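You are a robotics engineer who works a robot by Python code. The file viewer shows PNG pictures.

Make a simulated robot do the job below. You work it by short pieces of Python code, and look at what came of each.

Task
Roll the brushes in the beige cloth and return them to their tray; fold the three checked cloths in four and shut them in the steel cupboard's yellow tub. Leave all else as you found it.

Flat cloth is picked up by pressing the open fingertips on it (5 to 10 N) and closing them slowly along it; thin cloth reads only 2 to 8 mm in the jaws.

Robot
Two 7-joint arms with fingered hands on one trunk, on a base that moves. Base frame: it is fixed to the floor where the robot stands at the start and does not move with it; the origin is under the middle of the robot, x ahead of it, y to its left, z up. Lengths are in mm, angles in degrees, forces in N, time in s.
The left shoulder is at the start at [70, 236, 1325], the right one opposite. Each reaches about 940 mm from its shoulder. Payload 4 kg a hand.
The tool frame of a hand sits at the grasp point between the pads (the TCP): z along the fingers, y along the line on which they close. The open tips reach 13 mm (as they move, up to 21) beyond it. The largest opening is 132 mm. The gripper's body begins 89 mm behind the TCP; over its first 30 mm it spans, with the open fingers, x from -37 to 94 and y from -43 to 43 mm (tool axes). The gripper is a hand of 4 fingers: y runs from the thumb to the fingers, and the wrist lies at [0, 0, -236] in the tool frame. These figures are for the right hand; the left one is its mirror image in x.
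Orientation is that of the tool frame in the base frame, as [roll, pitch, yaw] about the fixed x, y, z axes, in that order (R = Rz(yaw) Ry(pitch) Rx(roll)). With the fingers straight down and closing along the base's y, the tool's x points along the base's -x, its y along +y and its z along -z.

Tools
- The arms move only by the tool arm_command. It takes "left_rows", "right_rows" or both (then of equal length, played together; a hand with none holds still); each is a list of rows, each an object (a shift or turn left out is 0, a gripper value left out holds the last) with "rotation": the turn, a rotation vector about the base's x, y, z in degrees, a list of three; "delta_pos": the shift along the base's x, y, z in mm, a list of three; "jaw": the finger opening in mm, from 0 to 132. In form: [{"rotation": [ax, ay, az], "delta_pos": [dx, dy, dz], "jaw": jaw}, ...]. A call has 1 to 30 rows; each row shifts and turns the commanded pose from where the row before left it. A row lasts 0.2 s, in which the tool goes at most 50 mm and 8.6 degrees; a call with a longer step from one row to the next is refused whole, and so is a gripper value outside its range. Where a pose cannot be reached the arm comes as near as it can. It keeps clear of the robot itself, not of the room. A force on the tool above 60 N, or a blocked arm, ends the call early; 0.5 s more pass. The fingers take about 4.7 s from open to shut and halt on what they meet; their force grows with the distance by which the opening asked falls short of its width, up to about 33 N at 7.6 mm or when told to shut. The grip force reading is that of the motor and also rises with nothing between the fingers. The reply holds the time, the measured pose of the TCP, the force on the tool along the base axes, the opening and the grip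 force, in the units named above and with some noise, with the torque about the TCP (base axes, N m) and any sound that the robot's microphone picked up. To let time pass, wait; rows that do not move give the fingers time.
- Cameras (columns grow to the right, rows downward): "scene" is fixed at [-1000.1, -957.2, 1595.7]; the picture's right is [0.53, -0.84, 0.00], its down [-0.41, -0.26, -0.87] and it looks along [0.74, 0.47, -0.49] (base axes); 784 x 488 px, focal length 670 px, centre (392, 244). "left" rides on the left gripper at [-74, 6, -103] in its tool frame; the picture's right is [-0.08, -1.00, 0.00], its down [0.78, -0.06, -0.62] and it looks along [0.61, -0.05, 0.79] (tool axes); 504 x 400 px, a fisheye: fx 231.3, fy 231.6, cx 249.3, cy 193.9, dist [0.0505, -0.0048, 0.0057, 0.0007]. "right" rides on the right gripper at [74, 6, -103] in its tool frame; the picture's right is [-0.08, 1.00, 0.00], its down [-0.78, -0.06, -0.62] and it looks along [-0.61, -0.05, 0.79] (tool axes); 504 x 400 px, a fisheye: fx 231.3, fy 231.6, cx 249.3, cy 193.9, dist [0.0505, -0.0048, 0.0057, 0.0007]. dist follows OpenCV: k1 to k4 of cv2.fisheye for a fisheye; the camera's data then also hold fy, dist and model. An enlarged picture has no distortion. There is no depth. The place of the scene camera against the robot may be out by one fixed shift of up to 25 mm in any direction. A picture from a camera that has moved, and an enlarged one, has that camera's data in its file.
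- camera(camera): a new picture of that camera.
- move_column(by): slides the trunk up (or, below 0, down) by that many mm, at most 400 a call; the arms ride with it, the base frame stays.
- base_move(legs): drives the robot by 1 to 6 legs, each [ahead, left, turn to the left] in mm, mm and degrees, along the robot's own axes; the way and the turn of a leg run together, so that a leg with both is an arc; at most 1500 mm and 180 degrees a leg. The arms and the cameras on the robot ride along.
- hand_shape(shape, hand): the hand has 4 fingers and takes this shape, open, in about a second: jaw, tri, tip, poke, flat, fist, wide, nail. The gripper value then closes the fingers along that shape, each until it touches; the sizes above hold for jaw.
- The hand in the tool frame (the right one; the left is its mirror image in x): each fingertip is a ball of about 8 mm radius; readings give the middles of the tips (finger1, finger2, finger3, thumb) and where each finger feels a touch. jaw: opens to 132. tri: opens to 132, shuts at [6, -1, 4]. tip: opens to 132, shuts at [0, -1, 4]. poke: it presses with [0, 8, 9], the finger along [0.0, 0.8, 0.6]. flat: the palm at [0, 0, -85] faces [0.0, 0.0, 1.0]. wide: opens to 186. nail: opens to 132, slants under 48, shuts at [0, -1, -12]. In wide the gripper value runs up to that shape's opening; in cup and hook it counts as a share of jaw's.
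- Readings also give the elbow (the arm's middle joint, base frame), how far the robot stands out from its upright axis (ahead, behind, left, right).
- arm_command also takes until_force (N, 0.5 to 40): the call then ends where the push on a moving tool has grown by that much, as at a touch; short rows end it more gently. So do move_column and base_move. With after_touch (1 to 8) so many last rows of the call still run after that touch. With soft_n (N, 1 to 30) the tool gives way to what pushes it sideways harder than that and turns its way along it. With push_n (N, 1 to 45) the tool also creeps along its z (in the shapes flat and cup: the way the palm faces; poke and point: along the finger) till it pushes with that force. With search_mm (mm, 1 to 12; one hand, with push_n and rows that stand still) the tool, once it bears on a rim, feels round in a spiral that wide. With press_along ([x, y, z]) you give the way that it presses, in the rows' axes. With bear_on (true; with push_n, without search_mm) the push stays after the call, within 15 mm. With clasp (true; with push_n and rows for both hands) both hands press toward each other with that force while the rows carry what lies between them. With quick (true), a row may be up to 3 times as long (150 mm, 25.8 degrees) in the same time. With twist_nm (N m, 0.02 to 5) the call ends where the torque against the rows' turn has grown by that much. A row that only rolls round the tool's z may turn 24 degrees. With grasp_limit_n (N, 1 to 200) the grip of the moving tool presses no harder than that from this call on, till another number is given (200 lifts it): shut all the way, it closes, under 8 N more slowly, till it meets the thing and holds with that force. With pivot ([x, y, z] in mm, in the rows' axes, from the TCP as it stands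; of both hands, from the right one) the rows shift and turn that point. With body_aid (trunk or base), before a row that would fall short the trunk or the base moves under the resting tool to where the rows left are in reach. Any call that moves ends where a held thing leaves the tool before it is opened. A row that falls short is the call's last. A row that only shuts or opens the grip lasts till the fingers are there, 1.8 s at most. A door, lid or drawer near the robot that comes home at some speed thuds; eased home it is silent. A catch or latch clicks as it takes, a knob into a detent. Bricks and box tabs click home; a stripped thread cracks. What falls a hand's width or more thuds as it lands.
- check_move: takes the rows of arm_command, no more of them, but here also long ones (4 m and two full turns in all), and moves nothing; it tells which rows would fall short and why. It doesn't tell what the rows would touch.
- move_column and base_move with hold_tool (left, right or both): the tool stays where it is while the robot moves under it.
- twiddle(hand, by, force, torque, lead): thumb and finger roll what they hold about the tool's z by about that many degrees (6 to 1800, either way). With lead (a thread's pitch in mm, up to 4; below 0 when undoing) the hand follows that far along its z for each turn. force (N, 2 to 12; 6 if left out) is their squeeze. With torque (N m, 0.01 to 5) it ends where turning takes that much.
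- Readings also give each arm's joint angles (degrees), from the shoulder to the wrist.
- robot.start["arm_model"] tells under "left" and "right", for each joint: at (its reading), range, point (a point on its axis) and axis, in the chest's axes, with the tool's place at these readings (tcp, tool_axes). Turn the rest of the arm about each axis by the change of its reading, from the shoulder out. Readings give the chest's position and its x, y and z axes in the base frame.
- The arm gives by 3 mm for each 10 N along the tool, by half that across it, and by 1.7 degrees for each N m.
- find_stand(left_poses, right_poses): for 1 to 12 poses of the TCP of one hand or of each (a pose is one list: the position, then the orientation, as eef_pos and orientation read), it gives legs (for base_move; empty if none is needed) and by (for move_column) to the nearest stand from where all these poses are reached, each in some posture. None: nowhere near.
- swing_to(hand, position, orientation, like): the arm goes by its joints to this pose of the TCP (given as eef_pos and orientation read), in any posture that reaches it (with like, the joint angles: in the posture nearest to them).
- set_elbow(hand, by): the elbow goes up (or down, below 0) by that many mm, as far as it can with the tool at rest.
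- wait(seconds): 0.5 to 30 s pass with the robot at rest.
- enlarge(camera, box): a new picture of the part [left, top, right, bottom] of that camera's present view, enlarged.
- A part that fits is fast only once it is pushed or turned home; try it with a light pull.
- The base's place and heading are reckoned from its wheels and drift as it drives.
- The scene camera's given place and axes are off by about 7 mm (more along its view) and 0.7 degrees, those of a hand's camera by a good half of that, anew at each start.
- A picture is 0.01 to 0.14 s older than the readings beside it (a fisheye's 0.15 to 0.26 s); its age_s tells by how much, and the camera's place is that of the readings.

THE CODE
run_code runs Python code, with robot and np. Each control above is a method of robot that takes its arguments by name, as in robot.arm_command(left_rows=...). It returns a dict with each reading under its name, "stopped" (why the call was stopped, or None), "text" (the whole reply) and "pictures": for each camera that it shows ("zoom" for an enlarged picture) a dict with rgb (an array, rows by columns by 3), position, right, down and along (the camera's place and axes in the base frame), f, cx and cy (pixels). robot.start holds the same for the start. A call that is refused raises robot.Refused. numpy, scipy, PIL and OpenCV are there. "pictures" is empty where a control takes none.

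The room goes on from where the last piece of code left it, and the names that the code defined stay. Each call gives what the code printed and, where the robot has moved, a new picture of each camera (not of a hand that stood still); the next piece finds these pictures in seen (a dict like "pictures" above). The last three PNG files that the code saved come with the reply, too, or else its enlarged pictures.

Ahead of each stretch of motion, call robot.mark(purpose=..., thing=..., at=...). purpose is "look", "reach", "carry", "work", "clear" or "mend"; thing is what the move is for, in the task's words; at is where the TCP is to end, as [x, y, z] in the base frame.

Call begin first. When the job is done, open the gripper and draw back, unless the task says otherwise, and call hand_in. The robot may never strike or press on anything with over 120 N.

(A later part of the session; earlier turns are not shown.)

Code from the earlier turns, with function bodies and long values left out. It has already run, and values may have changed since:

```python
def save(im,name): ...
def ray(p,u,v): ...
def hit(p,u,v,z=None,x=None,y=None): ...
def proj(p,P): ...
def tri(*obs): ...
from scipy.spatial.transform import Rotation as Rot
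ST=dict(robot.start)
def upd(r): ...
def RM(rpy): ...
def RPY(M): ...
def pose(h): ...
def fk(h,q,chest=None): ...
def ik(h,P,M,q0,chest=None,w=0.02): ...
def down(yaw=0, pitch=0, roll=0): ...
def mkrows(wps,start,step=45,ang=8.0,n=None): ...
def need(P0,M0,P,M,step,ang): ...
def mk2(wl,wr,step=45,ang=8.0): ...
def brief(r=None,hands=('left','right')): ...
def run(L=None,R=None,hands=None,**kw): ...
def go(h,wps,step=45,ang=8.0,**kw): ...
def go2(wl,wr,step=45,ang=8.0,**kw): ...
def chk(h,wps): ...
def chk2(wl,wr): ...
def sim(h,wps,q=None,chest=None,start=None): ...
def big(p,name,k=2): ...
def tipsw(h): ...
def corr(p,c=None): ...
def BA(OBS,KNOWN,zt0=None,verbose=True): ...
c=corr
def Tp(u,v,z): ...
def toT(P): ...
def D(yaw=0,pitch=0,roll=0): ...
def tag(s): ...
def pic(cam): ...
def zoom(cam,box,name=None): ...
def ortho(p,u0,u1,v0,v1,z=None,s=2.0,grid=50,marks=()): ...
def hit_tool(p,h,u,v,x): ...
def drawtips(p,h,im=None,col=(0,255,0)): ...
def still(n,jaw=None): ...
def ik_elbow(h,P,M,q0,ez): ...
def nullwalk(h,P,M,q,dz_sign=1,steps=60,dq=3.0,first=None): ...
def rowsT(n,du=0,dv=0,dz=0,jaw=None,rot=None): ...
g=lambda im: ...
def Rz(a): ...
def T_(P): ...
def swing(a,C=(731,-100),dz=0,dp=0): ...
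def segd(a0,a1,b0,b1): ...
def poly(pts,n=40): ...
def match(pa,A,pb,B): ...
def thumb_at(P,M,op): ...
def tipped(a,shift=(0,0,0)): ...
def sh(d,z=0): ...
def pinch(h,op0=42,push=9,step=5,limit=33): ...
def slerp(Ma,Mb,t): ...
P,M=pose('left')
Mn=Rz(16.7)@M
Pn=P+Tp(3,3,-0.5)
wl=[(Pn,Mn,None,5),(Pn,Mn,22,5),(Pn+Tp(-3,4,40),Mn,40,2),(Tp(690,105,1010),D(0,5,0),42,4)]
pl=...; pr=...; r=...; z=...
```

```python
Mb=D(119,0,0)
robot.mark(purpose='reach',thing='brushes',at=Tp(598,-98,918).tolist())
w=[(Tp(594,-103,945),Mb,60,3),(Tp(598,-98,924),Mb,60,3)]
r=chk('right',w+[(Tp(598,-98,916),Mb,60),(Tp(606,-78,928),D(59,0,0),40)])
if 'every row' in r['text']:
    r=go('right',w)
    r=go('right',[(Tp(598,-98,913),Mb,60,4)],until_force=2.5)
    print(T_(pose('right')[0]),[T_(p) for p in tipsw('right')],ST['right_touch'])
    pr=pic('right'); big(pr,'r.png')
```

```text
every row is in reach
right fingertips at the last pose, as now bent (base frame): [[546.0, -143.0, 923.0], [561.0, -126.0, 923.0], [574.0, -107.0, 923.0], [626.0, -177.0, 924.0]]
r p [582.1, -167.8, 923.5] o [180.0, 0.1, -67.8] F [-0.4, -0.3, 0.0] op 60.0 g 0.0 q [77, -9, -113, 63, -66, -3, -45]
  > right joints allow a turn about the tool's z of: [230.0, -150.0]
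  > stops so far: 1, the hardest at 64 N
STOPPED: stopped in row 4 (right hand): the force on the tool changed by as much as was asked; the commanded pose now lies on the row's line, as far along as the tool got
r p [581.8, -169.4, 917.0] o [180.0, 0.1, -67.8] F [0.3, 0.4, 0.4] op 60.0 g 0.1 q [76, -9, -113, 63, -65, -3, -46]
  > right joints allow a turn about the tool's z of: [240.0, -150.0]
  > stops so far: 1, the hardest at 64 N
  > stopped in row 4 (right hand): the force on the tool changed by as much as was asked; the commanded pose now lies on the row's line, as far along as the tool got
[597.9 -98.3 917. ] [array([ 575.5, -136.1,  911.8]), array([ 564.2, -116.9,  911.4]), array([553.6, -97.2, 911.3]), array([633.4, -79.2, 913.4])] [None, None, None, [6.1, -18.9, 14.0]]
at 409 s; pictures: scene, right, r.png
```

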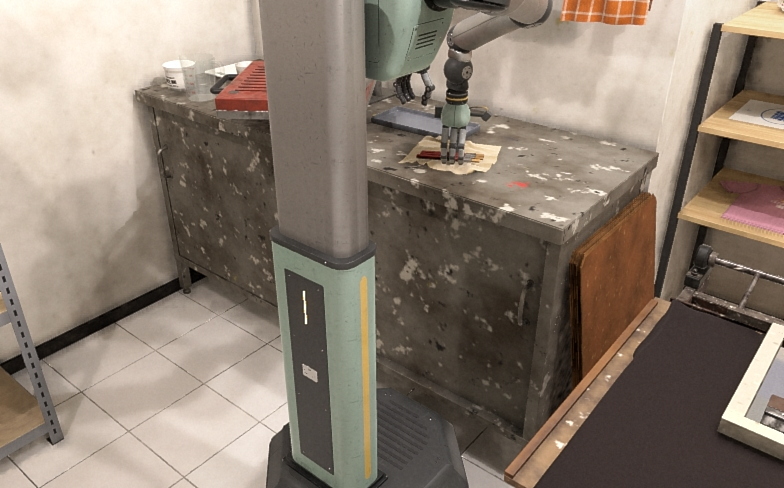

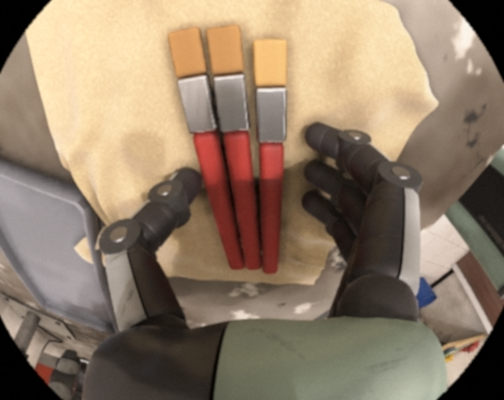

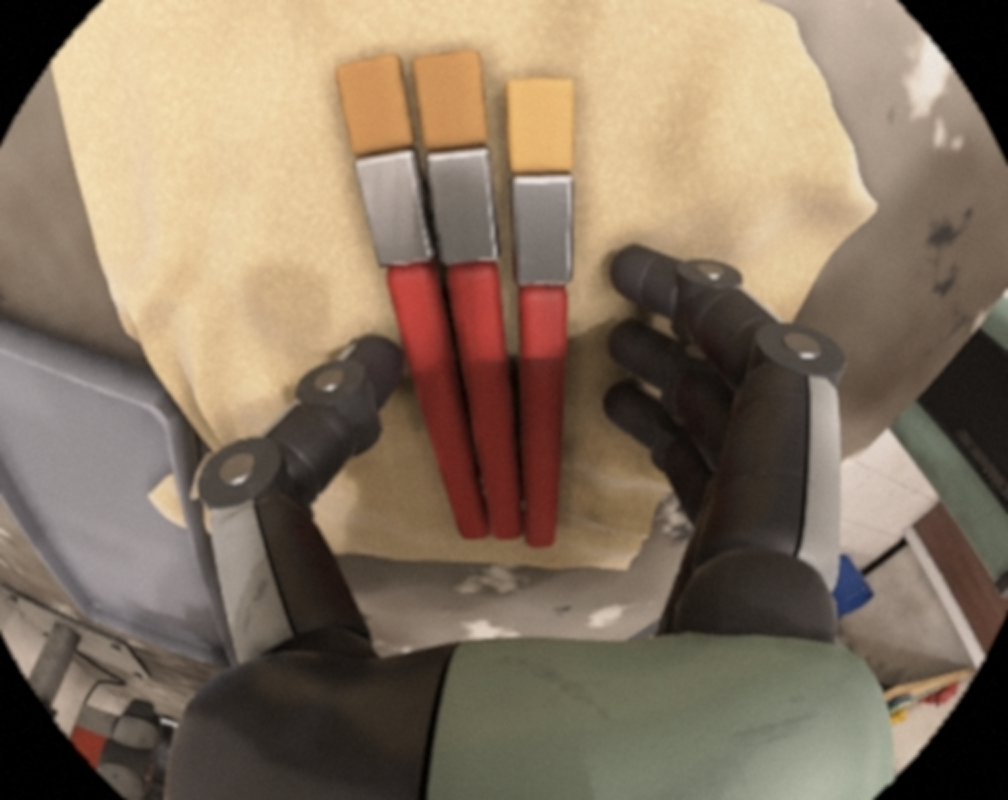

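```python
P,M=pose('right')
P1=P+Tp(3.5,2,0.6)
r=go('right',[(P1,M,50,2),(P1,M,44,1),(P1,M,38,2),(P1,M,25,5)],grasp_limit_n=5)
print([T_(p) for p in tipsw('right')],ST['right_touch'])
pr=pic('right'); big(pr,'r0.png')
```

```text
STOPPED: stopped in row 4 (right hand): the held thing left the tool; the commanded pose is now the measured one
r p [585.7, -167.4, 917.2] o [180.0, -0.4, -67.9] F [0.0, 0.0, 0.4] op 45.0 g 5.1 q [76, -10, -114, 61, -65, -3, -46]
  > right joints allow a turn about the tool's z of: [240.0, -150.0]
  > stops so far: 1, the hardest at 64 N
  > stopped in row 4 (right hand): the held thing left the tool; the commanded pose is now the measured one
[array([ 585.6, -130.1,  912.4]), array([ 575.5, -110.5,  912.9]), array([564.2, -90.3, 912.3]), array([627.1, -81.5, 914. ])] [[22.8, 23.6, 5.5], [0.3, 23.4, 4.6], [-23.5, 22.5, 5.0], [-0.1, -21.6, 3.2]]
at 410 s; pictures: scene, right, r0.png
```

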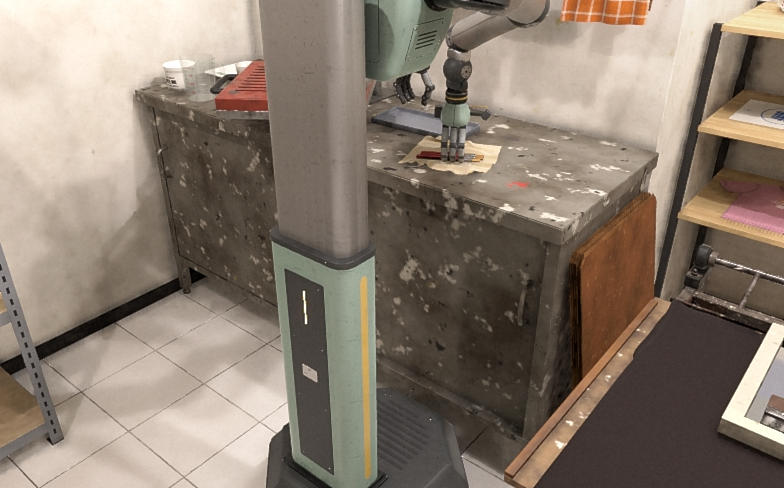

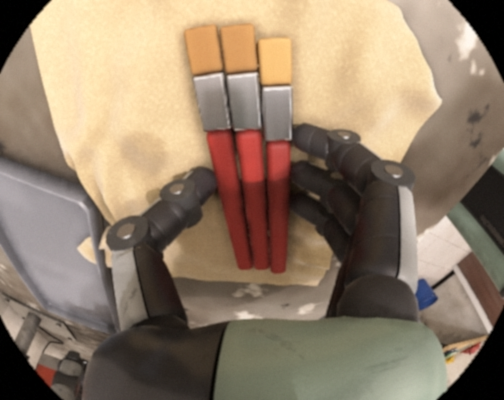

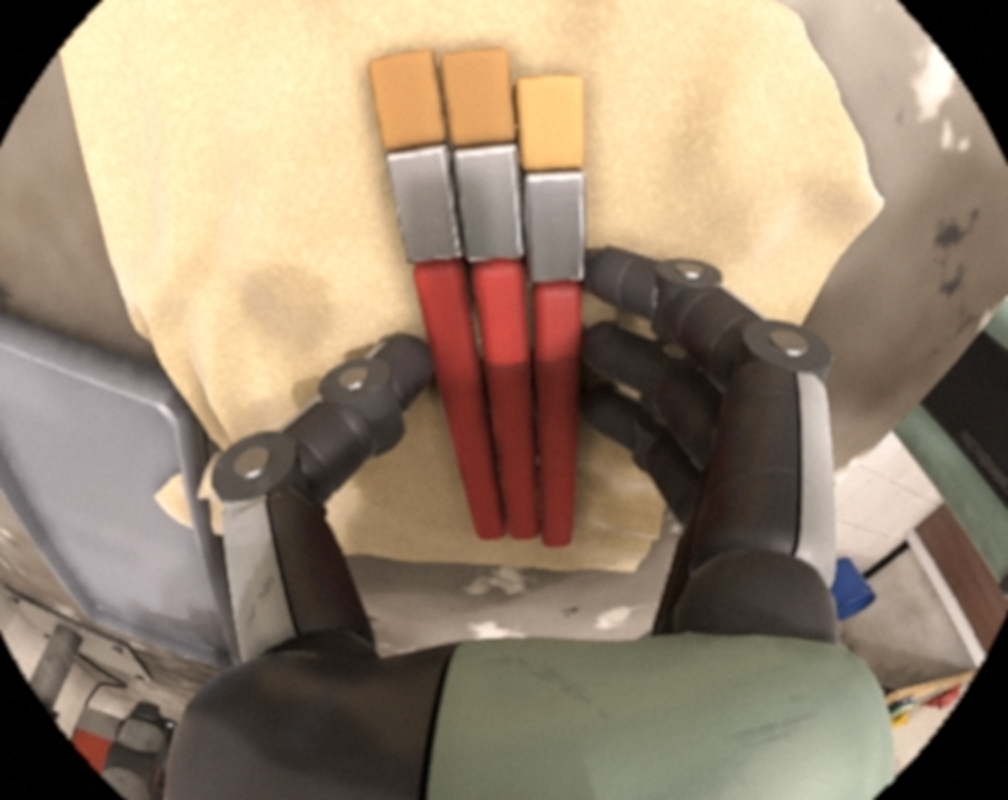

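```python
robot.mark(purpose='carry',thing='brushes',at=Tp(601,-86,918).tolist())
P,M=pose('right')
r=go('right',[(P+Tp(0,0,9),M,25,3)])
z=zoom('scene',[400,125,520,195],'z0.png')
if not r['stopped'] and ST['right_opening']>40:
    r=go('right',[(Tp(601,-86,927),D(61,0,0),25,9),(Tp(601,-86,918.5),D(61,0,0),25,3)])
pr=pic('right'); big(pr,'r.png')
z=zoom('scene',[400,125,520,195],'z.png')
```

```text
r p [585.6, -167.5, 926.8] o [-179.9, -0.4, -67.9] F [0.1, 0.1, 1.7] op 36.8 g 4.6 q [77, -9, -113, 63, -66, -3, -45]
  > right joints allow a turn about the tool's z of: [230.0, -150.0]
  > stops so far: 1, the hardest at 64 N
at 412 s; pictures: scene, right, z0.png, r.png, z.png
```

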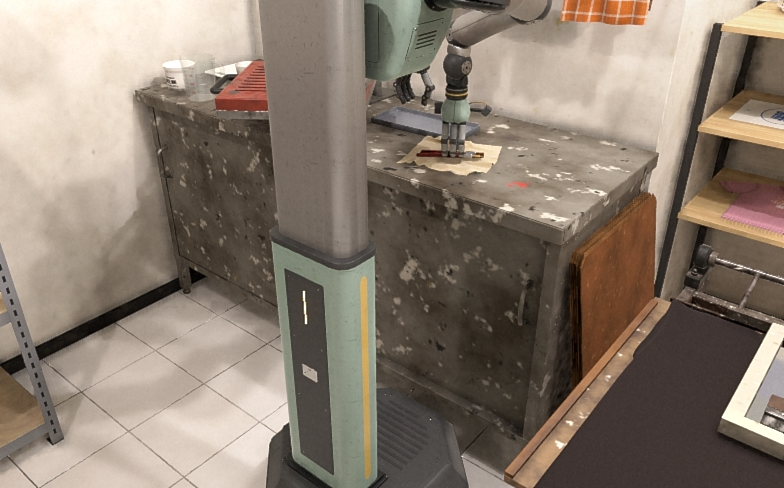

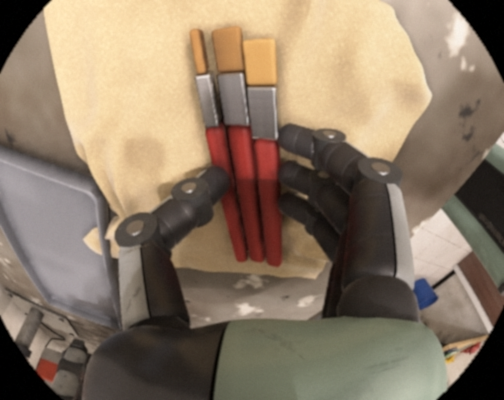

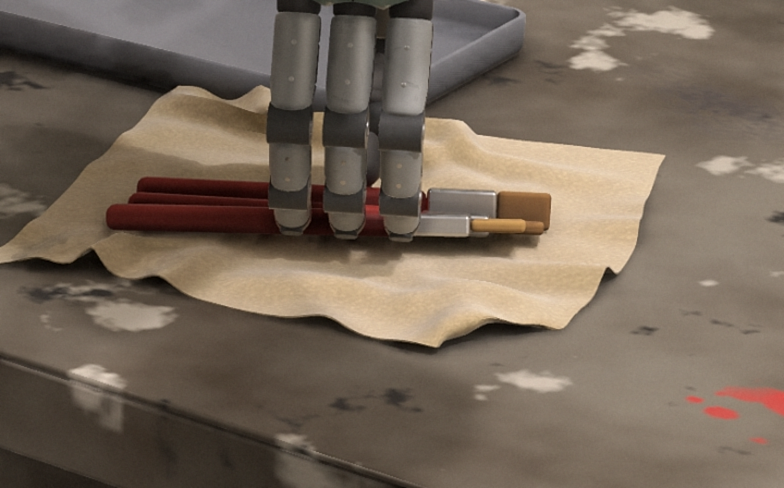

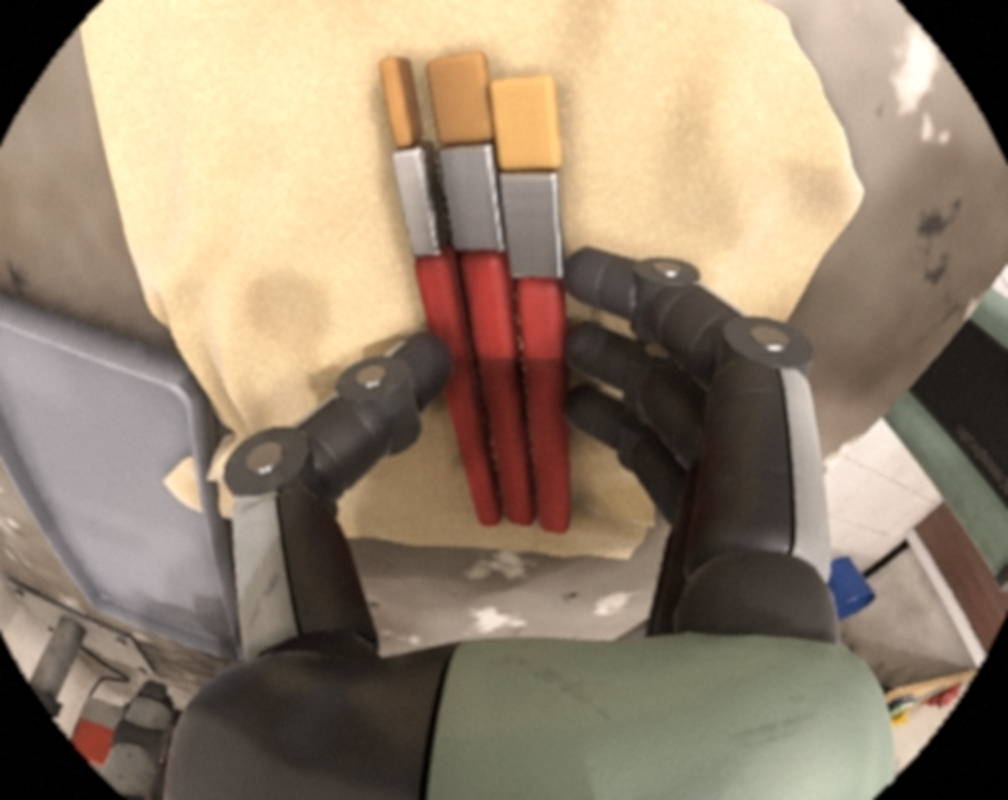

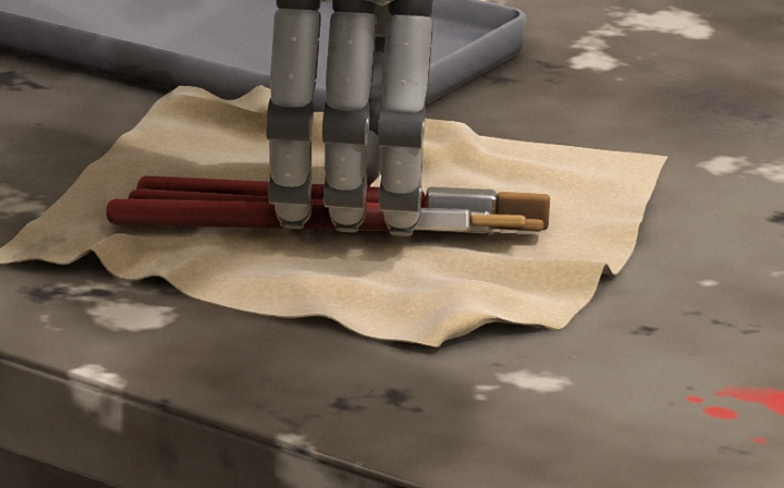

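```python
r=go('right',[(Tp(601,-86,927),D(61,0,0),25,9),(Tp(601,-86,919),D(61,0,0),25,3)])
pr=pic('right'); big(pr,'r.png')
z=zoom('scene',[390,115,520,195],'z.png')
pl=pic('left'); save(ortho(pl,440,800,-260,100,z=908,s=2),'o.png')
```

```text
r p [588.7, -157.4, 927.1] o [-179.0, 0.3, -125.6] F [0.2, -0.6, 20.4] op 30.5 g 4.8 q [70, -9, -100, 57, -73, -14, 4]
  > right joints allow a turn about the tool's z of: [190.0, -210.0]
  > stops so far: 1, the hardest at 64 N
at 416 s; pictures: scene, right, r.png, z.png, o.png
```

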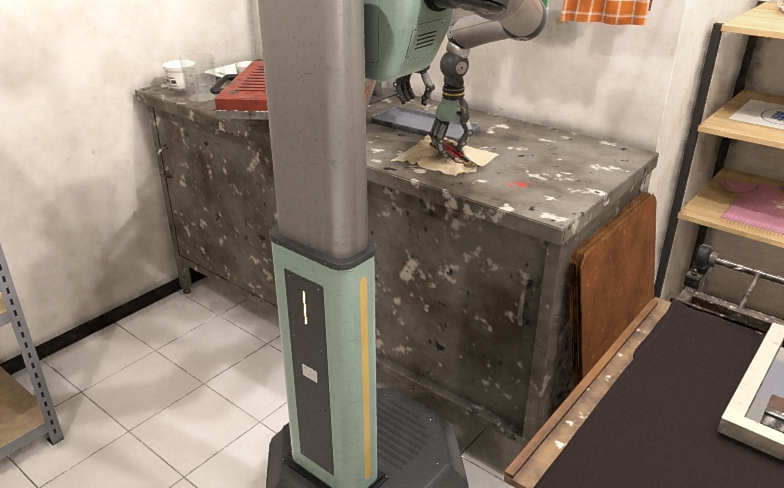

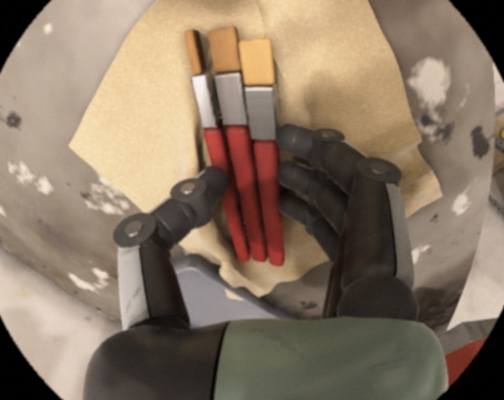

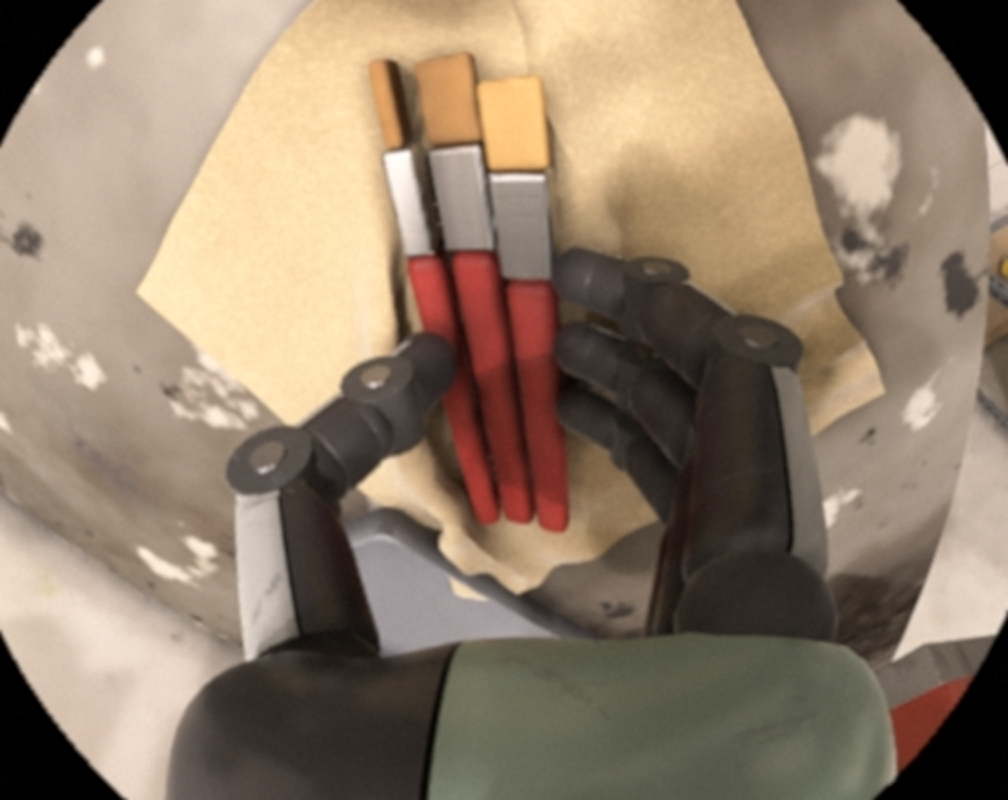

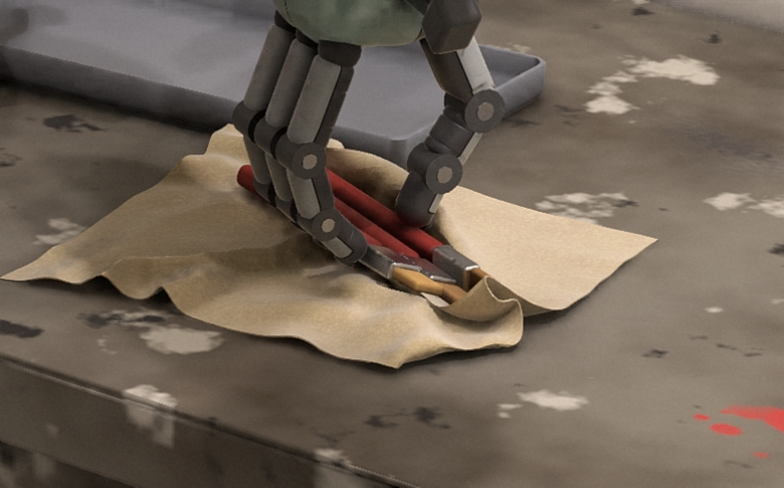

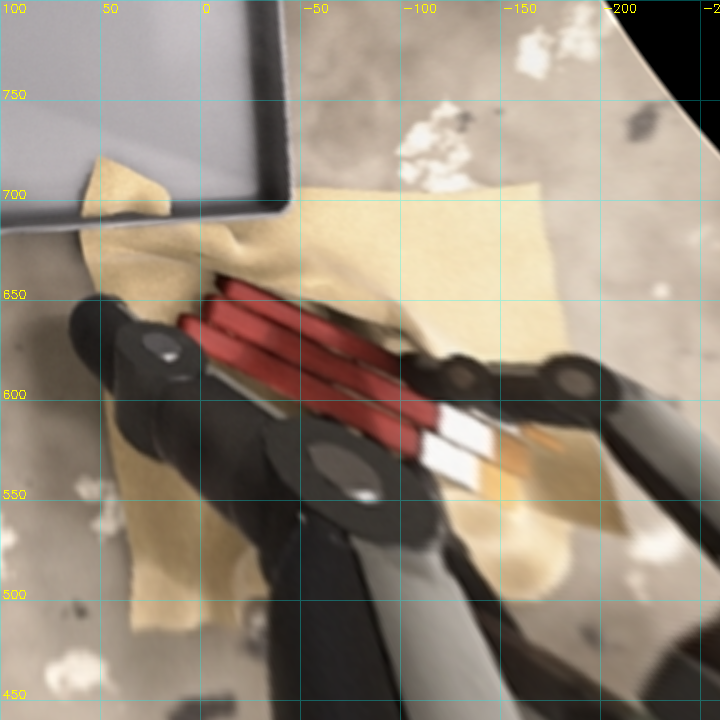

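```python
print(r['text'])
z=zoom('scene',[425,125,495,175],'z.png')
z2=zoom('left',[300,150,460,290],'z2.png')
```

```text
time_s: 415.4
left_eef_pos: [696.4, 22.1, 1010.4]
left_orientation: [179.7, 5.1, 173.2]
left_wrist_force: [0.4, -0.2, -0.3]
left_torque: [0.02, 0.07, 0.01]
left_opening: 41.5
left_gripper_force: 0.0
left_shape: jaw
left_fingertips: [[-22.9, 28.9, 4.8], [0.7, 28.9, 5.3], [23.4, 29.4, 6.6], [-0.3, -30.2, 4.2]]
left_joint angles: [20.8, -0.5, 10.3, 92.9, -11.4, -108.5, 91.2]
left_elbow: [333.2, 15.2, 1134.0]
right_eef_pos: [588.7, -157.4, 927.1]
right_orientation: [-179.0, 0.3, -125.6]
right_wrist_force: [0.2, -0.6, 20.4]
right_torque: [-0.41, -0.39, 0.07]
right_opening: 30.5
right_gripper_force: 4.8
right_shape: jaw
right_fingertips: [[23.5, 21.8, 4.3], [0.1, 21.5, 5.1], [-23.0, 23.2, 4.0], [-0.2, -22.5, 2.1]]
right_touch: [[23.4, 15.7, 7.3], [-0.1, 15.8, 7.5], [-23.0, 17.1, 7.4], [1.5, -22.6, 10.8]]
right_joint angles: [70.0, -9.2, -100.3, 56.9, -73.0, -13.8, 4.5]
right_elbow: [447.9, -388.8, 1327.1]
right joints allow a turn about the tool's z of: [190.0, -210.0]
trunk travel left (down, up): [-927.0, 13.0]
robot x, y, heading: [79.9, -191.0, -7.1]
stands out: [670.0, 290.0, 360.0, 300.0]
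chest position: [86.1, -193.4, 1447.6]
chest axes: [[0.9925, -0.1218, -0.002], [0.1218, 0.9926, -0.0006], [0.002, 0.0003, 1.0]]
stops so far: 1, the hardest at 64 N
at 418 s; pictures: z.png, z2.png
```

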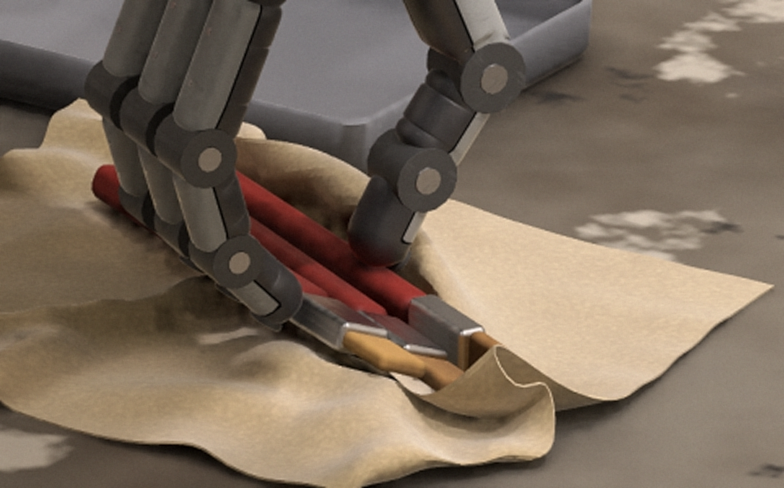

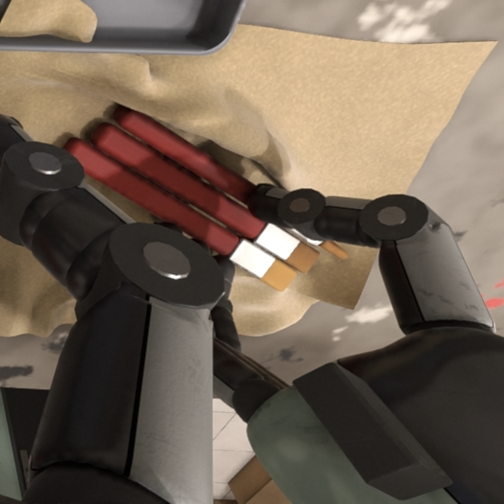

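```python
robot.mark(purpose='clear',thing='brushes',at=Tp(610,-110,1000).tolist())
P,M=pose('right')
r=go('right',[(P+Tp(0,0,2),M,36,1),(P+Tp(0,0,6),M,48,3),(P+Tp(0,0,30),M,52,2),(Tp(610,-125,1010),D(75,0,3),60,3)],grasp_limit_n=200)
pr=pic('right'); big(pr,'r.png')
z=zoom('scene',[385,115,525,200],'z.png')
save(ortho(pr,440,800,-280,100,z=908,s=2),'o.png')
```

```text
r p [588.0, -198.3, 1002.0] o [178.0, 2.7, -111.9] F [0.2, 0.3, -0.2] op 59.0 g 0.1 q [82, 2, -103, 77, -72, -3, 0]
  > right joints allow a turn about the tool's z of: [180.0, -200.0]
  > stops so far: 1, the hardest at 64 N
at 420 s; pictures: scene, right, r.png, z.png, o.png
```

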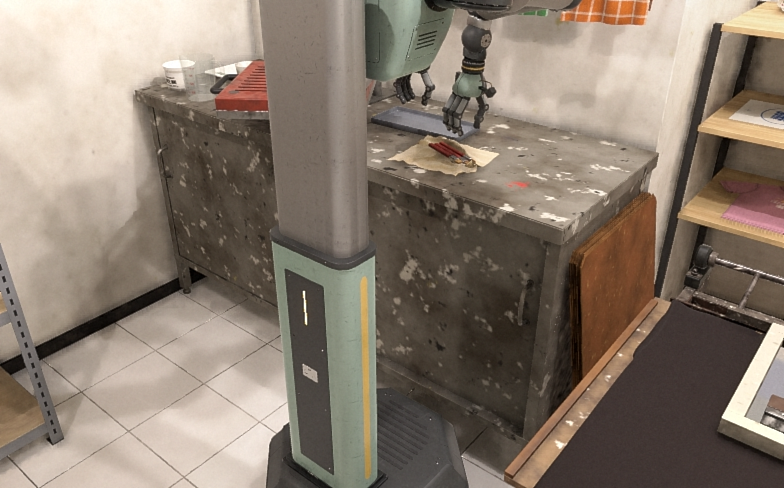

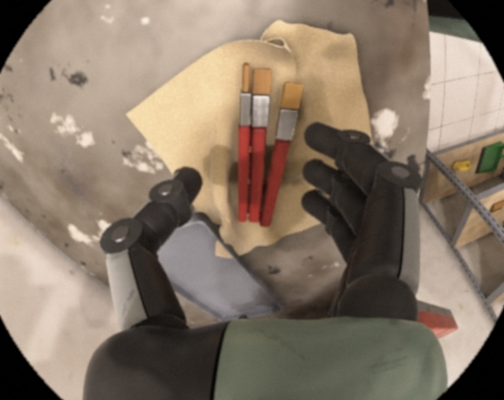

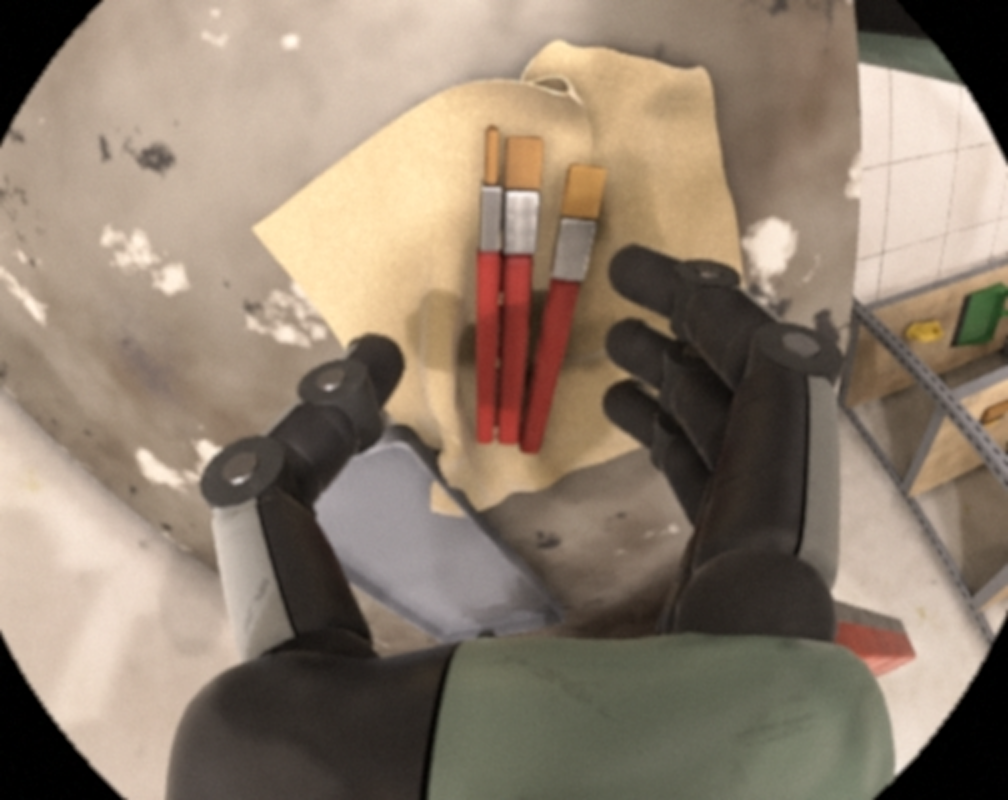

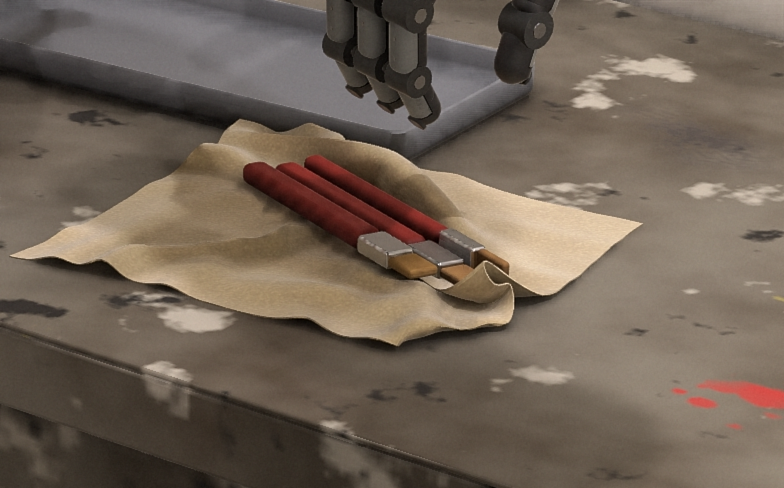

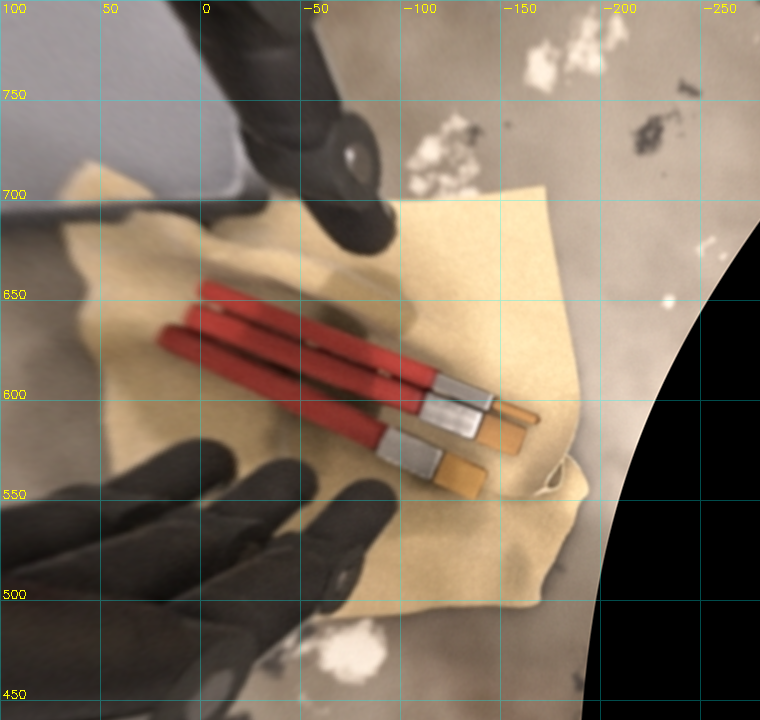

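```python
O=np.array([643.,7.]); av=np.array([-0.375,-0.927]); lv=np.array([0.927,-0.375])
def AL(a,l,z): p=O+a*av+l*lv; return Tp(p[0],p[1],z)
def tiltx(M,deg): return M@Rot.from_euler('x',deg,degrees=True).as_matrix()
Me=D(60,0,0)
for d in (30,-30): print(d,T_(AL(108,-28,934)-236*tiltx(Me,d)[:,2]))
sg=1 if toT(AL(108,-28,934)-236*tiltx(Me,30)[:,2])[0]<560 else -1
wE=[(Tp(668,-145,940),Me,42),(Tp(668,-145,918),Me,42),(AL(128,70,945),tiltx(Me,sg*8),0),(AL(122,45,962),tiltx(Me,sg*18),0),(AL(116,10,960),tiltx(Me,sg*30),0),(AL(111,-15,947),tiltx(Me,sg*40),0),(AL(108,-28,935),tiltx(Me,sg*45),0)]
r=chk('right',wE); q=sim('right',wE)
PL,ML_=pose('left'); WL=PL-236*ML_[:,2]; EL=np.array(ST['left_elbow'])
for P,M,_ in wE:
    W=P-236*M[:,2]; print(T_(W),segd(P-90*M[:,2],W,EL,WL).round())
```

```text
30 [ 474.4  -23.6 1138.4]
-30 [ 678.7 -141.6 1138.4]
right hand would fall short: row 6, 7 (row 6: joint 2, 5 at its end (1 is at the shoulder); short by 17.0 mm and 6.0 degrees; another posture of the arm reaches the last pose; with body_aid the robot looks for a place from which the rows are in reach)
right fingertips at the last pose, as now bent (base frame): [[531.0, -156.0, 904.0], [545.0, -138.0, 904.0], [558.0, -119.0, 904.0], [587.0, -170.0, 959.0]]
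right [ 646. -224.  940.] [  76.   -5. -108.   52.  -69.   -1.   -1.] 0.1 0.0 elbow [ 464. -414. 1357.]
right [ 646. -224.  918.] [  74.   -7. -109.   48.  -67.   -0.   -3.] 0.0 0.0 elbow [ 459. -404. 1344.]
right [ 639. -216.  945.] [  77.   -6. -109.   60.  -69.  -10.    8.] 0.1 0.0 elbow [ 465. -411. 1362.]
right [ 620. -199.  962.] [  79.  -10. -111.   68.  -74.  -21.   20.] 0.0 0.0 elbow [ 465. -389. 1370.]
right [ 592. -177.  960.] [  77.  -19. -116.   68.  -82.  -30.   34.] 0.0 0.0 elbow [ 450. -334. 1359.]
right [ 572. -160.  947.] [  72.  -21. -120.   69.  -82.  -39.   39.] 17.9 5.2 elbow [ 438. -322. 1336.]
right [ 562. -151.  935.] [  36.  -18.  -73.   56.  -82. -105.    2.] 0.9 0.0 elbow [ 339. -325. 1193.]
[ 668. -145. 1176.] 253.0
[ 668. -145. 1154.] 258.0
[ 631.4 -121.5 1178.7] 222.0
[ 575.8  -86.5 1186.4] 177.0
[ 506.6  -45.3 1164.4] 126.0
[ 456.1  -14.4 1127.8] 96.0
[4.3200e+02 8.0000e-01 1.1019e+03] 91.0
at 420 s; pictures: scene
```

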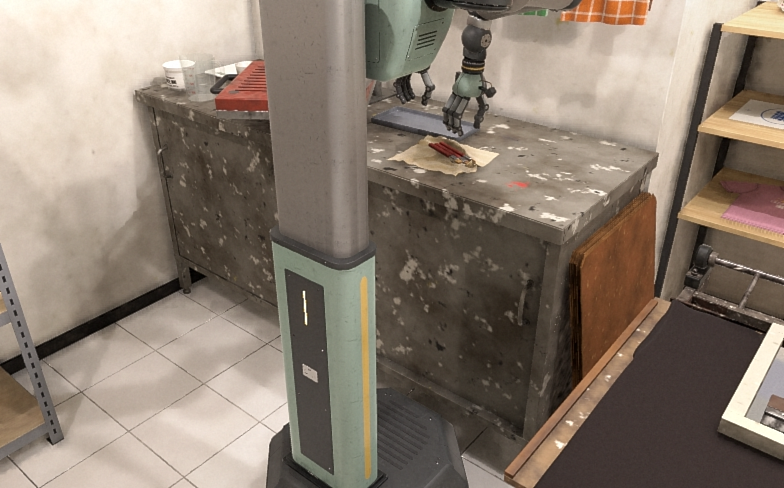

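```python
wE=[(Tp(668,-145,940),Me,42),(Tp(668,-145,918),Me,42),(AL(128,70,945),D(62,8,0),0),(AL(122,45,962),D(65,17,0),0),(AL(116,10,960),D(68,27,0),0),(AL(111,-15,948),D(70,34,0),0),(AL(108,-28,936),D(70,38,0),0)]
r=chk('right',wE)
if 'every row' in r['text']:
    robot.mark(purpose='reach',thing='beige cloth',at=Tp(668,-145,918).tolist())
    r=go('right',[(Tp(662,-143,960),D(63,0,0),42,3),(Tp(668,-145,930),Me,42,3)])
    pr=pic('right'); save(ortho(pr,560,760,-250,-30,z=905,s=3,marks=[T_(p) for p in tipsw('right')]),'o.png')
    print([T_(p) for p in tipsw('right')])
```

```text
every row is in reach
right fingertips at the last pose, as now bent (base frame): [[531.0, -156.0, 905.0], [540.0, -136.0, 910.0], [548.0, -115.0, 914.0], [592.0, -168.0, 954.0]]
r p [646.2, -223.0, 928.6] o [179.9, -0.2, -126.8] F [-0.1, 0.7, -0.1] op 41.0 g 0.1 q [75, -6, -108, 50, -68, -1, -2]
  > right joints allow a turn about the tool's z of: [240.0, -200.0]
  > stops so far: 1, the hardest at 64 N
[array([ 631.4, -149.4,  923.1]), array([ 643.2, -129.2,  922.9]), array([ 654.1, -109.5,  923.6]), array([ 694.6, -158.6,  924.4])]
at 422 s; pictures: scene, right, o.png
```

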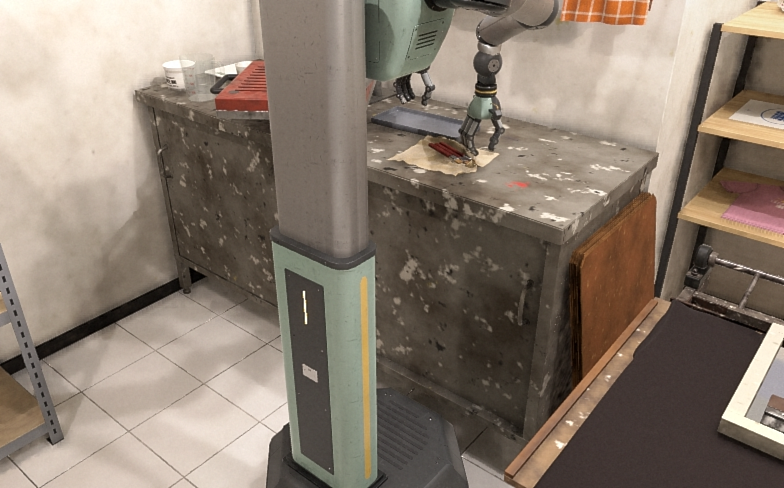

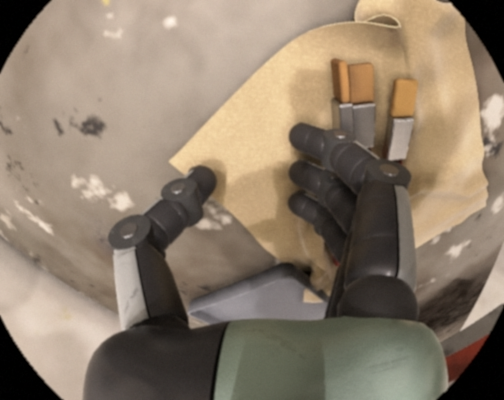

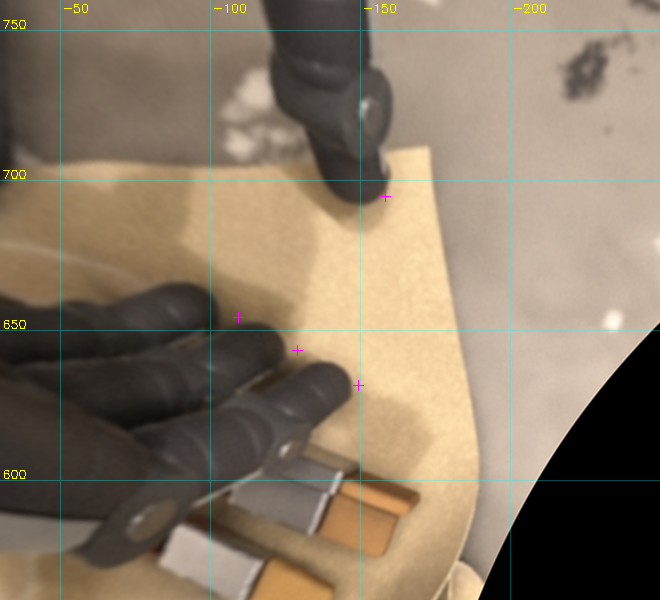

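```python
r=go('right',[(Tp(668,-145,918),Me,42,2)])
pinch('right')
robot.mark(purpose='work',thing='beige cloth',at=AL(108,-28,936).tolist())
r=go('right',[(AL(130,76,932),D(61,4,0),None,2),(AL(127,62,948),D(62,10,0),None,2)])
pr=pic('right'); big(pr,'r.png')
z=zoom('scene',[410,115,520,190],'z.png')
z2=zoom('left',[300,100,490,290],'z2.png')
```

```text
r p [644.9, -225.7, 918.3] o [-179.9, 0.2, -127.3] F [-0.1, 0.5, -0.2] op 41.0 g 0.1 q [74, -6, -108, 50, -67, -2, -2]
  > right joints allow a turn about the tool's z of: [240.0, -200.0]
  > stops so far: 1, the hardest at 64 N
r p [645.7, -225.3, 917.5] o [-179.8, 0.2, -127.2] F [-1.6, -0.3, 10.3] op 41.5 g 0.1 q [74, -6, -108, 49, -67, -2, -2]
  > right joints allow a turn about the tool's z of: [250.0, -200.0]
  > stops so far: 1, the hardest at 64 N
press [ 668.1 -146.1  917.5] [[23.4, 15.7, 7.3], [-0.1, 15.8, 7.5], [-23.0, 17.1, 7.4], [1.5, -22.6, 10.8]]
STOPPED: stopped in row 2 (right hand): the held thing left the tool; the commanded pose is now the measured one
r p [646.4, -224.9, 917.5] o [180.0, 0.3, -127.3] F [0.8, -0.5, 8.6] op 32.5 g 0.1 q [74, -6, -108, 49, -67, -2, -2]
  > right joints allow a turn about the tool's z of: [250.0, -200.0]
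  > stops so far: 1, the hardest at 64 N
  > stopped in row 2 (right hand): the held thing left the tool; the commanded pose is now the measured one
shut [array([ 634.1, -152.1,  911.5]), array([ 646.4, -132. ,  911.4]), array([ 658.3, -112.6,  912.1]), array([ 690. , -158.1,  915. ])]
r p [630.6, -211.6, 944.8] o [-171.4, 4.4, -124.6] F [0.3, 0.3, -0.1] op 32.0 g 0.0 q [77, -1, -107, 70, -66, -16, 8]
  > right joints allow a turn about the tool's z of: [190.0, -200.0]
  > stops so far: 1, the hardest at 64 N
at 427 s; pictures: scene, right, r.png, z.png, z2.png
```

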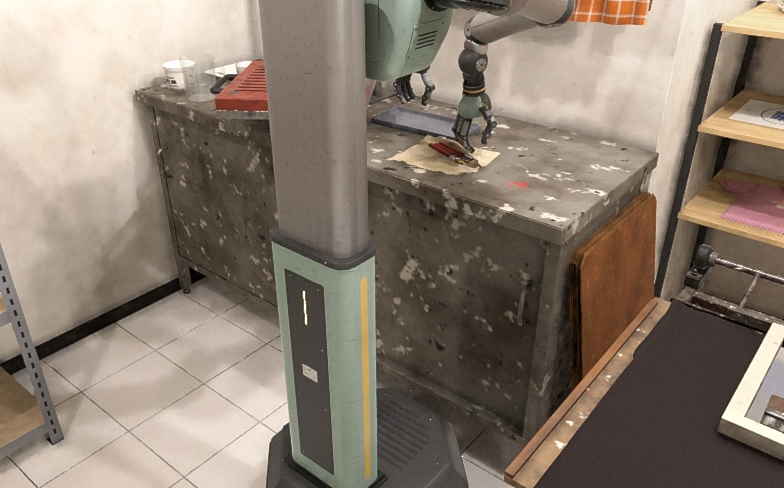

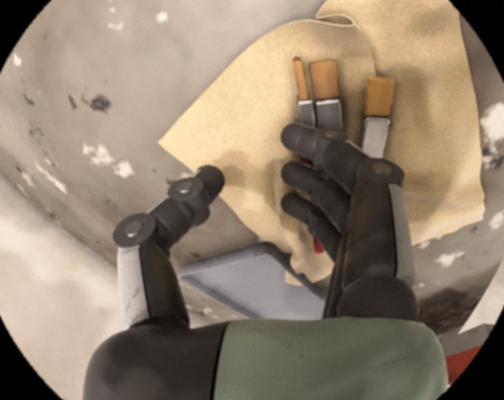

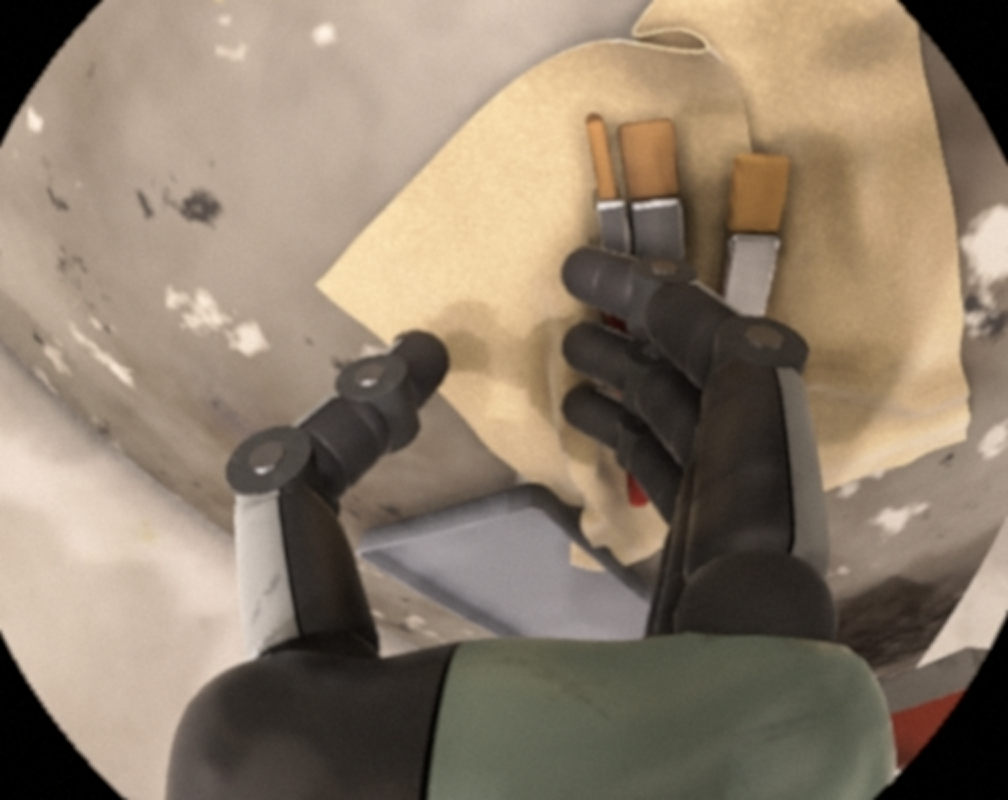

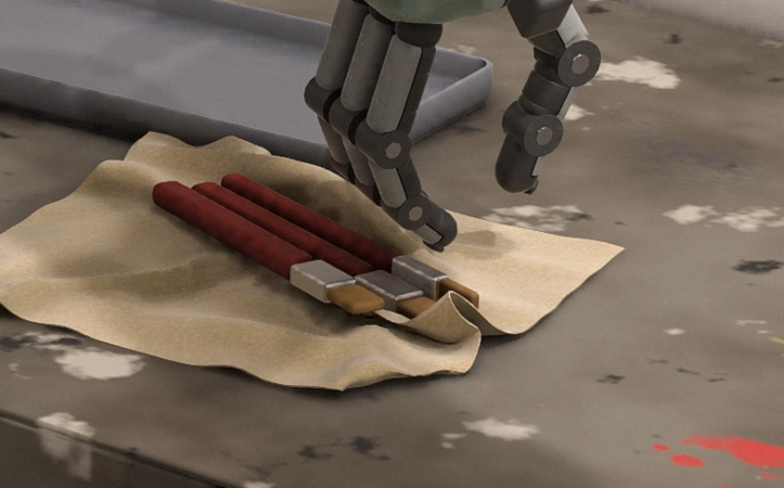

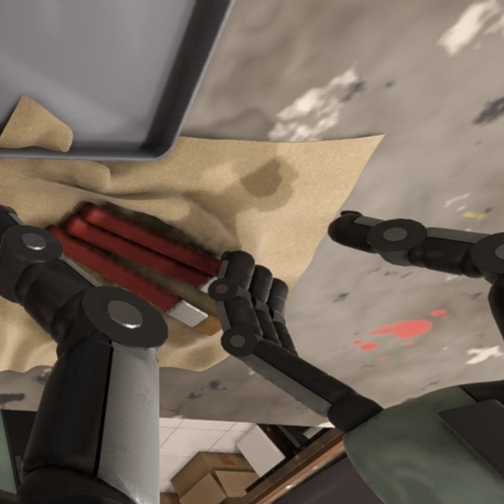

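```python
def pinch(h,op0=42,push=9,step=5,shift=None):
    key='L' if h=='left' else 'R'
    ST[h+'_touch']=None
    r=run(**{key:still(3)},push_n=push)
    print('press',T_(pose(h)[0]),[T_(p) for p in tipsw(h)],ST.get(h+'_touch'))
    for k in range(4):
        op=ST[h+'_opening']
        js=list(np.arange(op-step,4,-step)); n=max(1,len(js)); js=js+[0,0,0]
        d=[0,0,0] if shift is None else list(map(float,np.array(shift)/max(1,int(np.ceil((op0-step-4)/step)))))
        rows=[{"delta_pos":d if i<len(js)-3 else [0,0,0],"rotation":[0,0,0],"jaw":float(j)} for i,j in enumerate(js)]
        r=run(**{key:rows},push_n=push)
        if not r['stopped'] or 'left the tool' not in r['stopped']: break
    print('shut',[T_(p) for p in tipsw(h)])
    return r
print(T_(hit(c(pr),159,142,z=905)))
Me=D(60,-1,0)
robot.mark(purpose='reach',thing='beige cloth',at=Tp(670,-148,918).tolist())
r=go('right',[(Tp(670,-147,932),Me,42,2),(Tp(670,-148,918),Me,42,2)])
r=pinch('right')
if ST['right_opening']<12:
    robot.mark(purpose='work',thing='beige cloth',at=AL(108,-28,936).tolist())
    r=go('right',[(AL(130,76,932),D(61,4,0),None,2),(AL(127,62,948),D(62,10,0),None,2)])
pr=pic('right'); big(pr,'r.png')
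z=zoom('scene',[410,115,520,190],'z.png')
z2=zoom('left',[300,100,490,290],'z2.png')
```

```text
[ 714.4 -171.6  905. ]
r p [648.1, -227.5, 918.2] o [179.3, -0.4, -126.7] F [-0.6, 0.3, 0.6] op 41.0 g 0.1 q [74, -7, -108, 46, -68, 0, -4]
  > right joints allow a turn about the tool's z of: [250.0, -190.0]
  > stops so far: 1, the hardest at 64 N
r p [648.3, -227.1, 917.2] o [179.7, -0.3, -126.7] F [-0.2, -0.6, 9.0] op 41.8 g 0.1 q [74, -7, -108, 46, -68, -1, -4]
  > right joints allow a turn about the tool's z of: [250.0, -190.0]
  > stops so far: 1, the hardest at 64 N
press [ 670.9 -147.6  917.2] [array([ 634.6, -154. ,  912.5]), array([ 646.1, -133.3,  911.6]), array([ 656.6, -113.6,  912.7]), array([ 696.3, -162.3,  914. ])] None
r p [648.8, -227.1, 918.9] o [179.4, -0.3, -126.7] F [0.7, 0.3, 9.1] op 0.0 g 33.4 q [74, -7, -108, 46, -68, 0, -5]
  > right joints allow a turn about the tool's z of: [250.0, -190.0]
  > stops so far: 1, the hardest at 64 N
shut [array([ 673.7, -175.2,  921.8]), array([ 659.7, -141.3,  912.2]), array([ 696.2, -134.8,  921.9]), array([ 669.7, -145.6,  917.2])]
r p [630.4, -212.2, 944.5] o [-171.2, 4.5, -124.7] F [-0.1, 0.4, -0.6] op 0.0 g 15.7 q [76, 0, -107, 70, -67, -17, 8]
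  > right joints allow a turn about the tool's z of: [190.0, -200.0]
  > stops so far: 1, the hardest at 64 N
at 437 s; pictures: scene, right, r.png, z.png, z2.png
```

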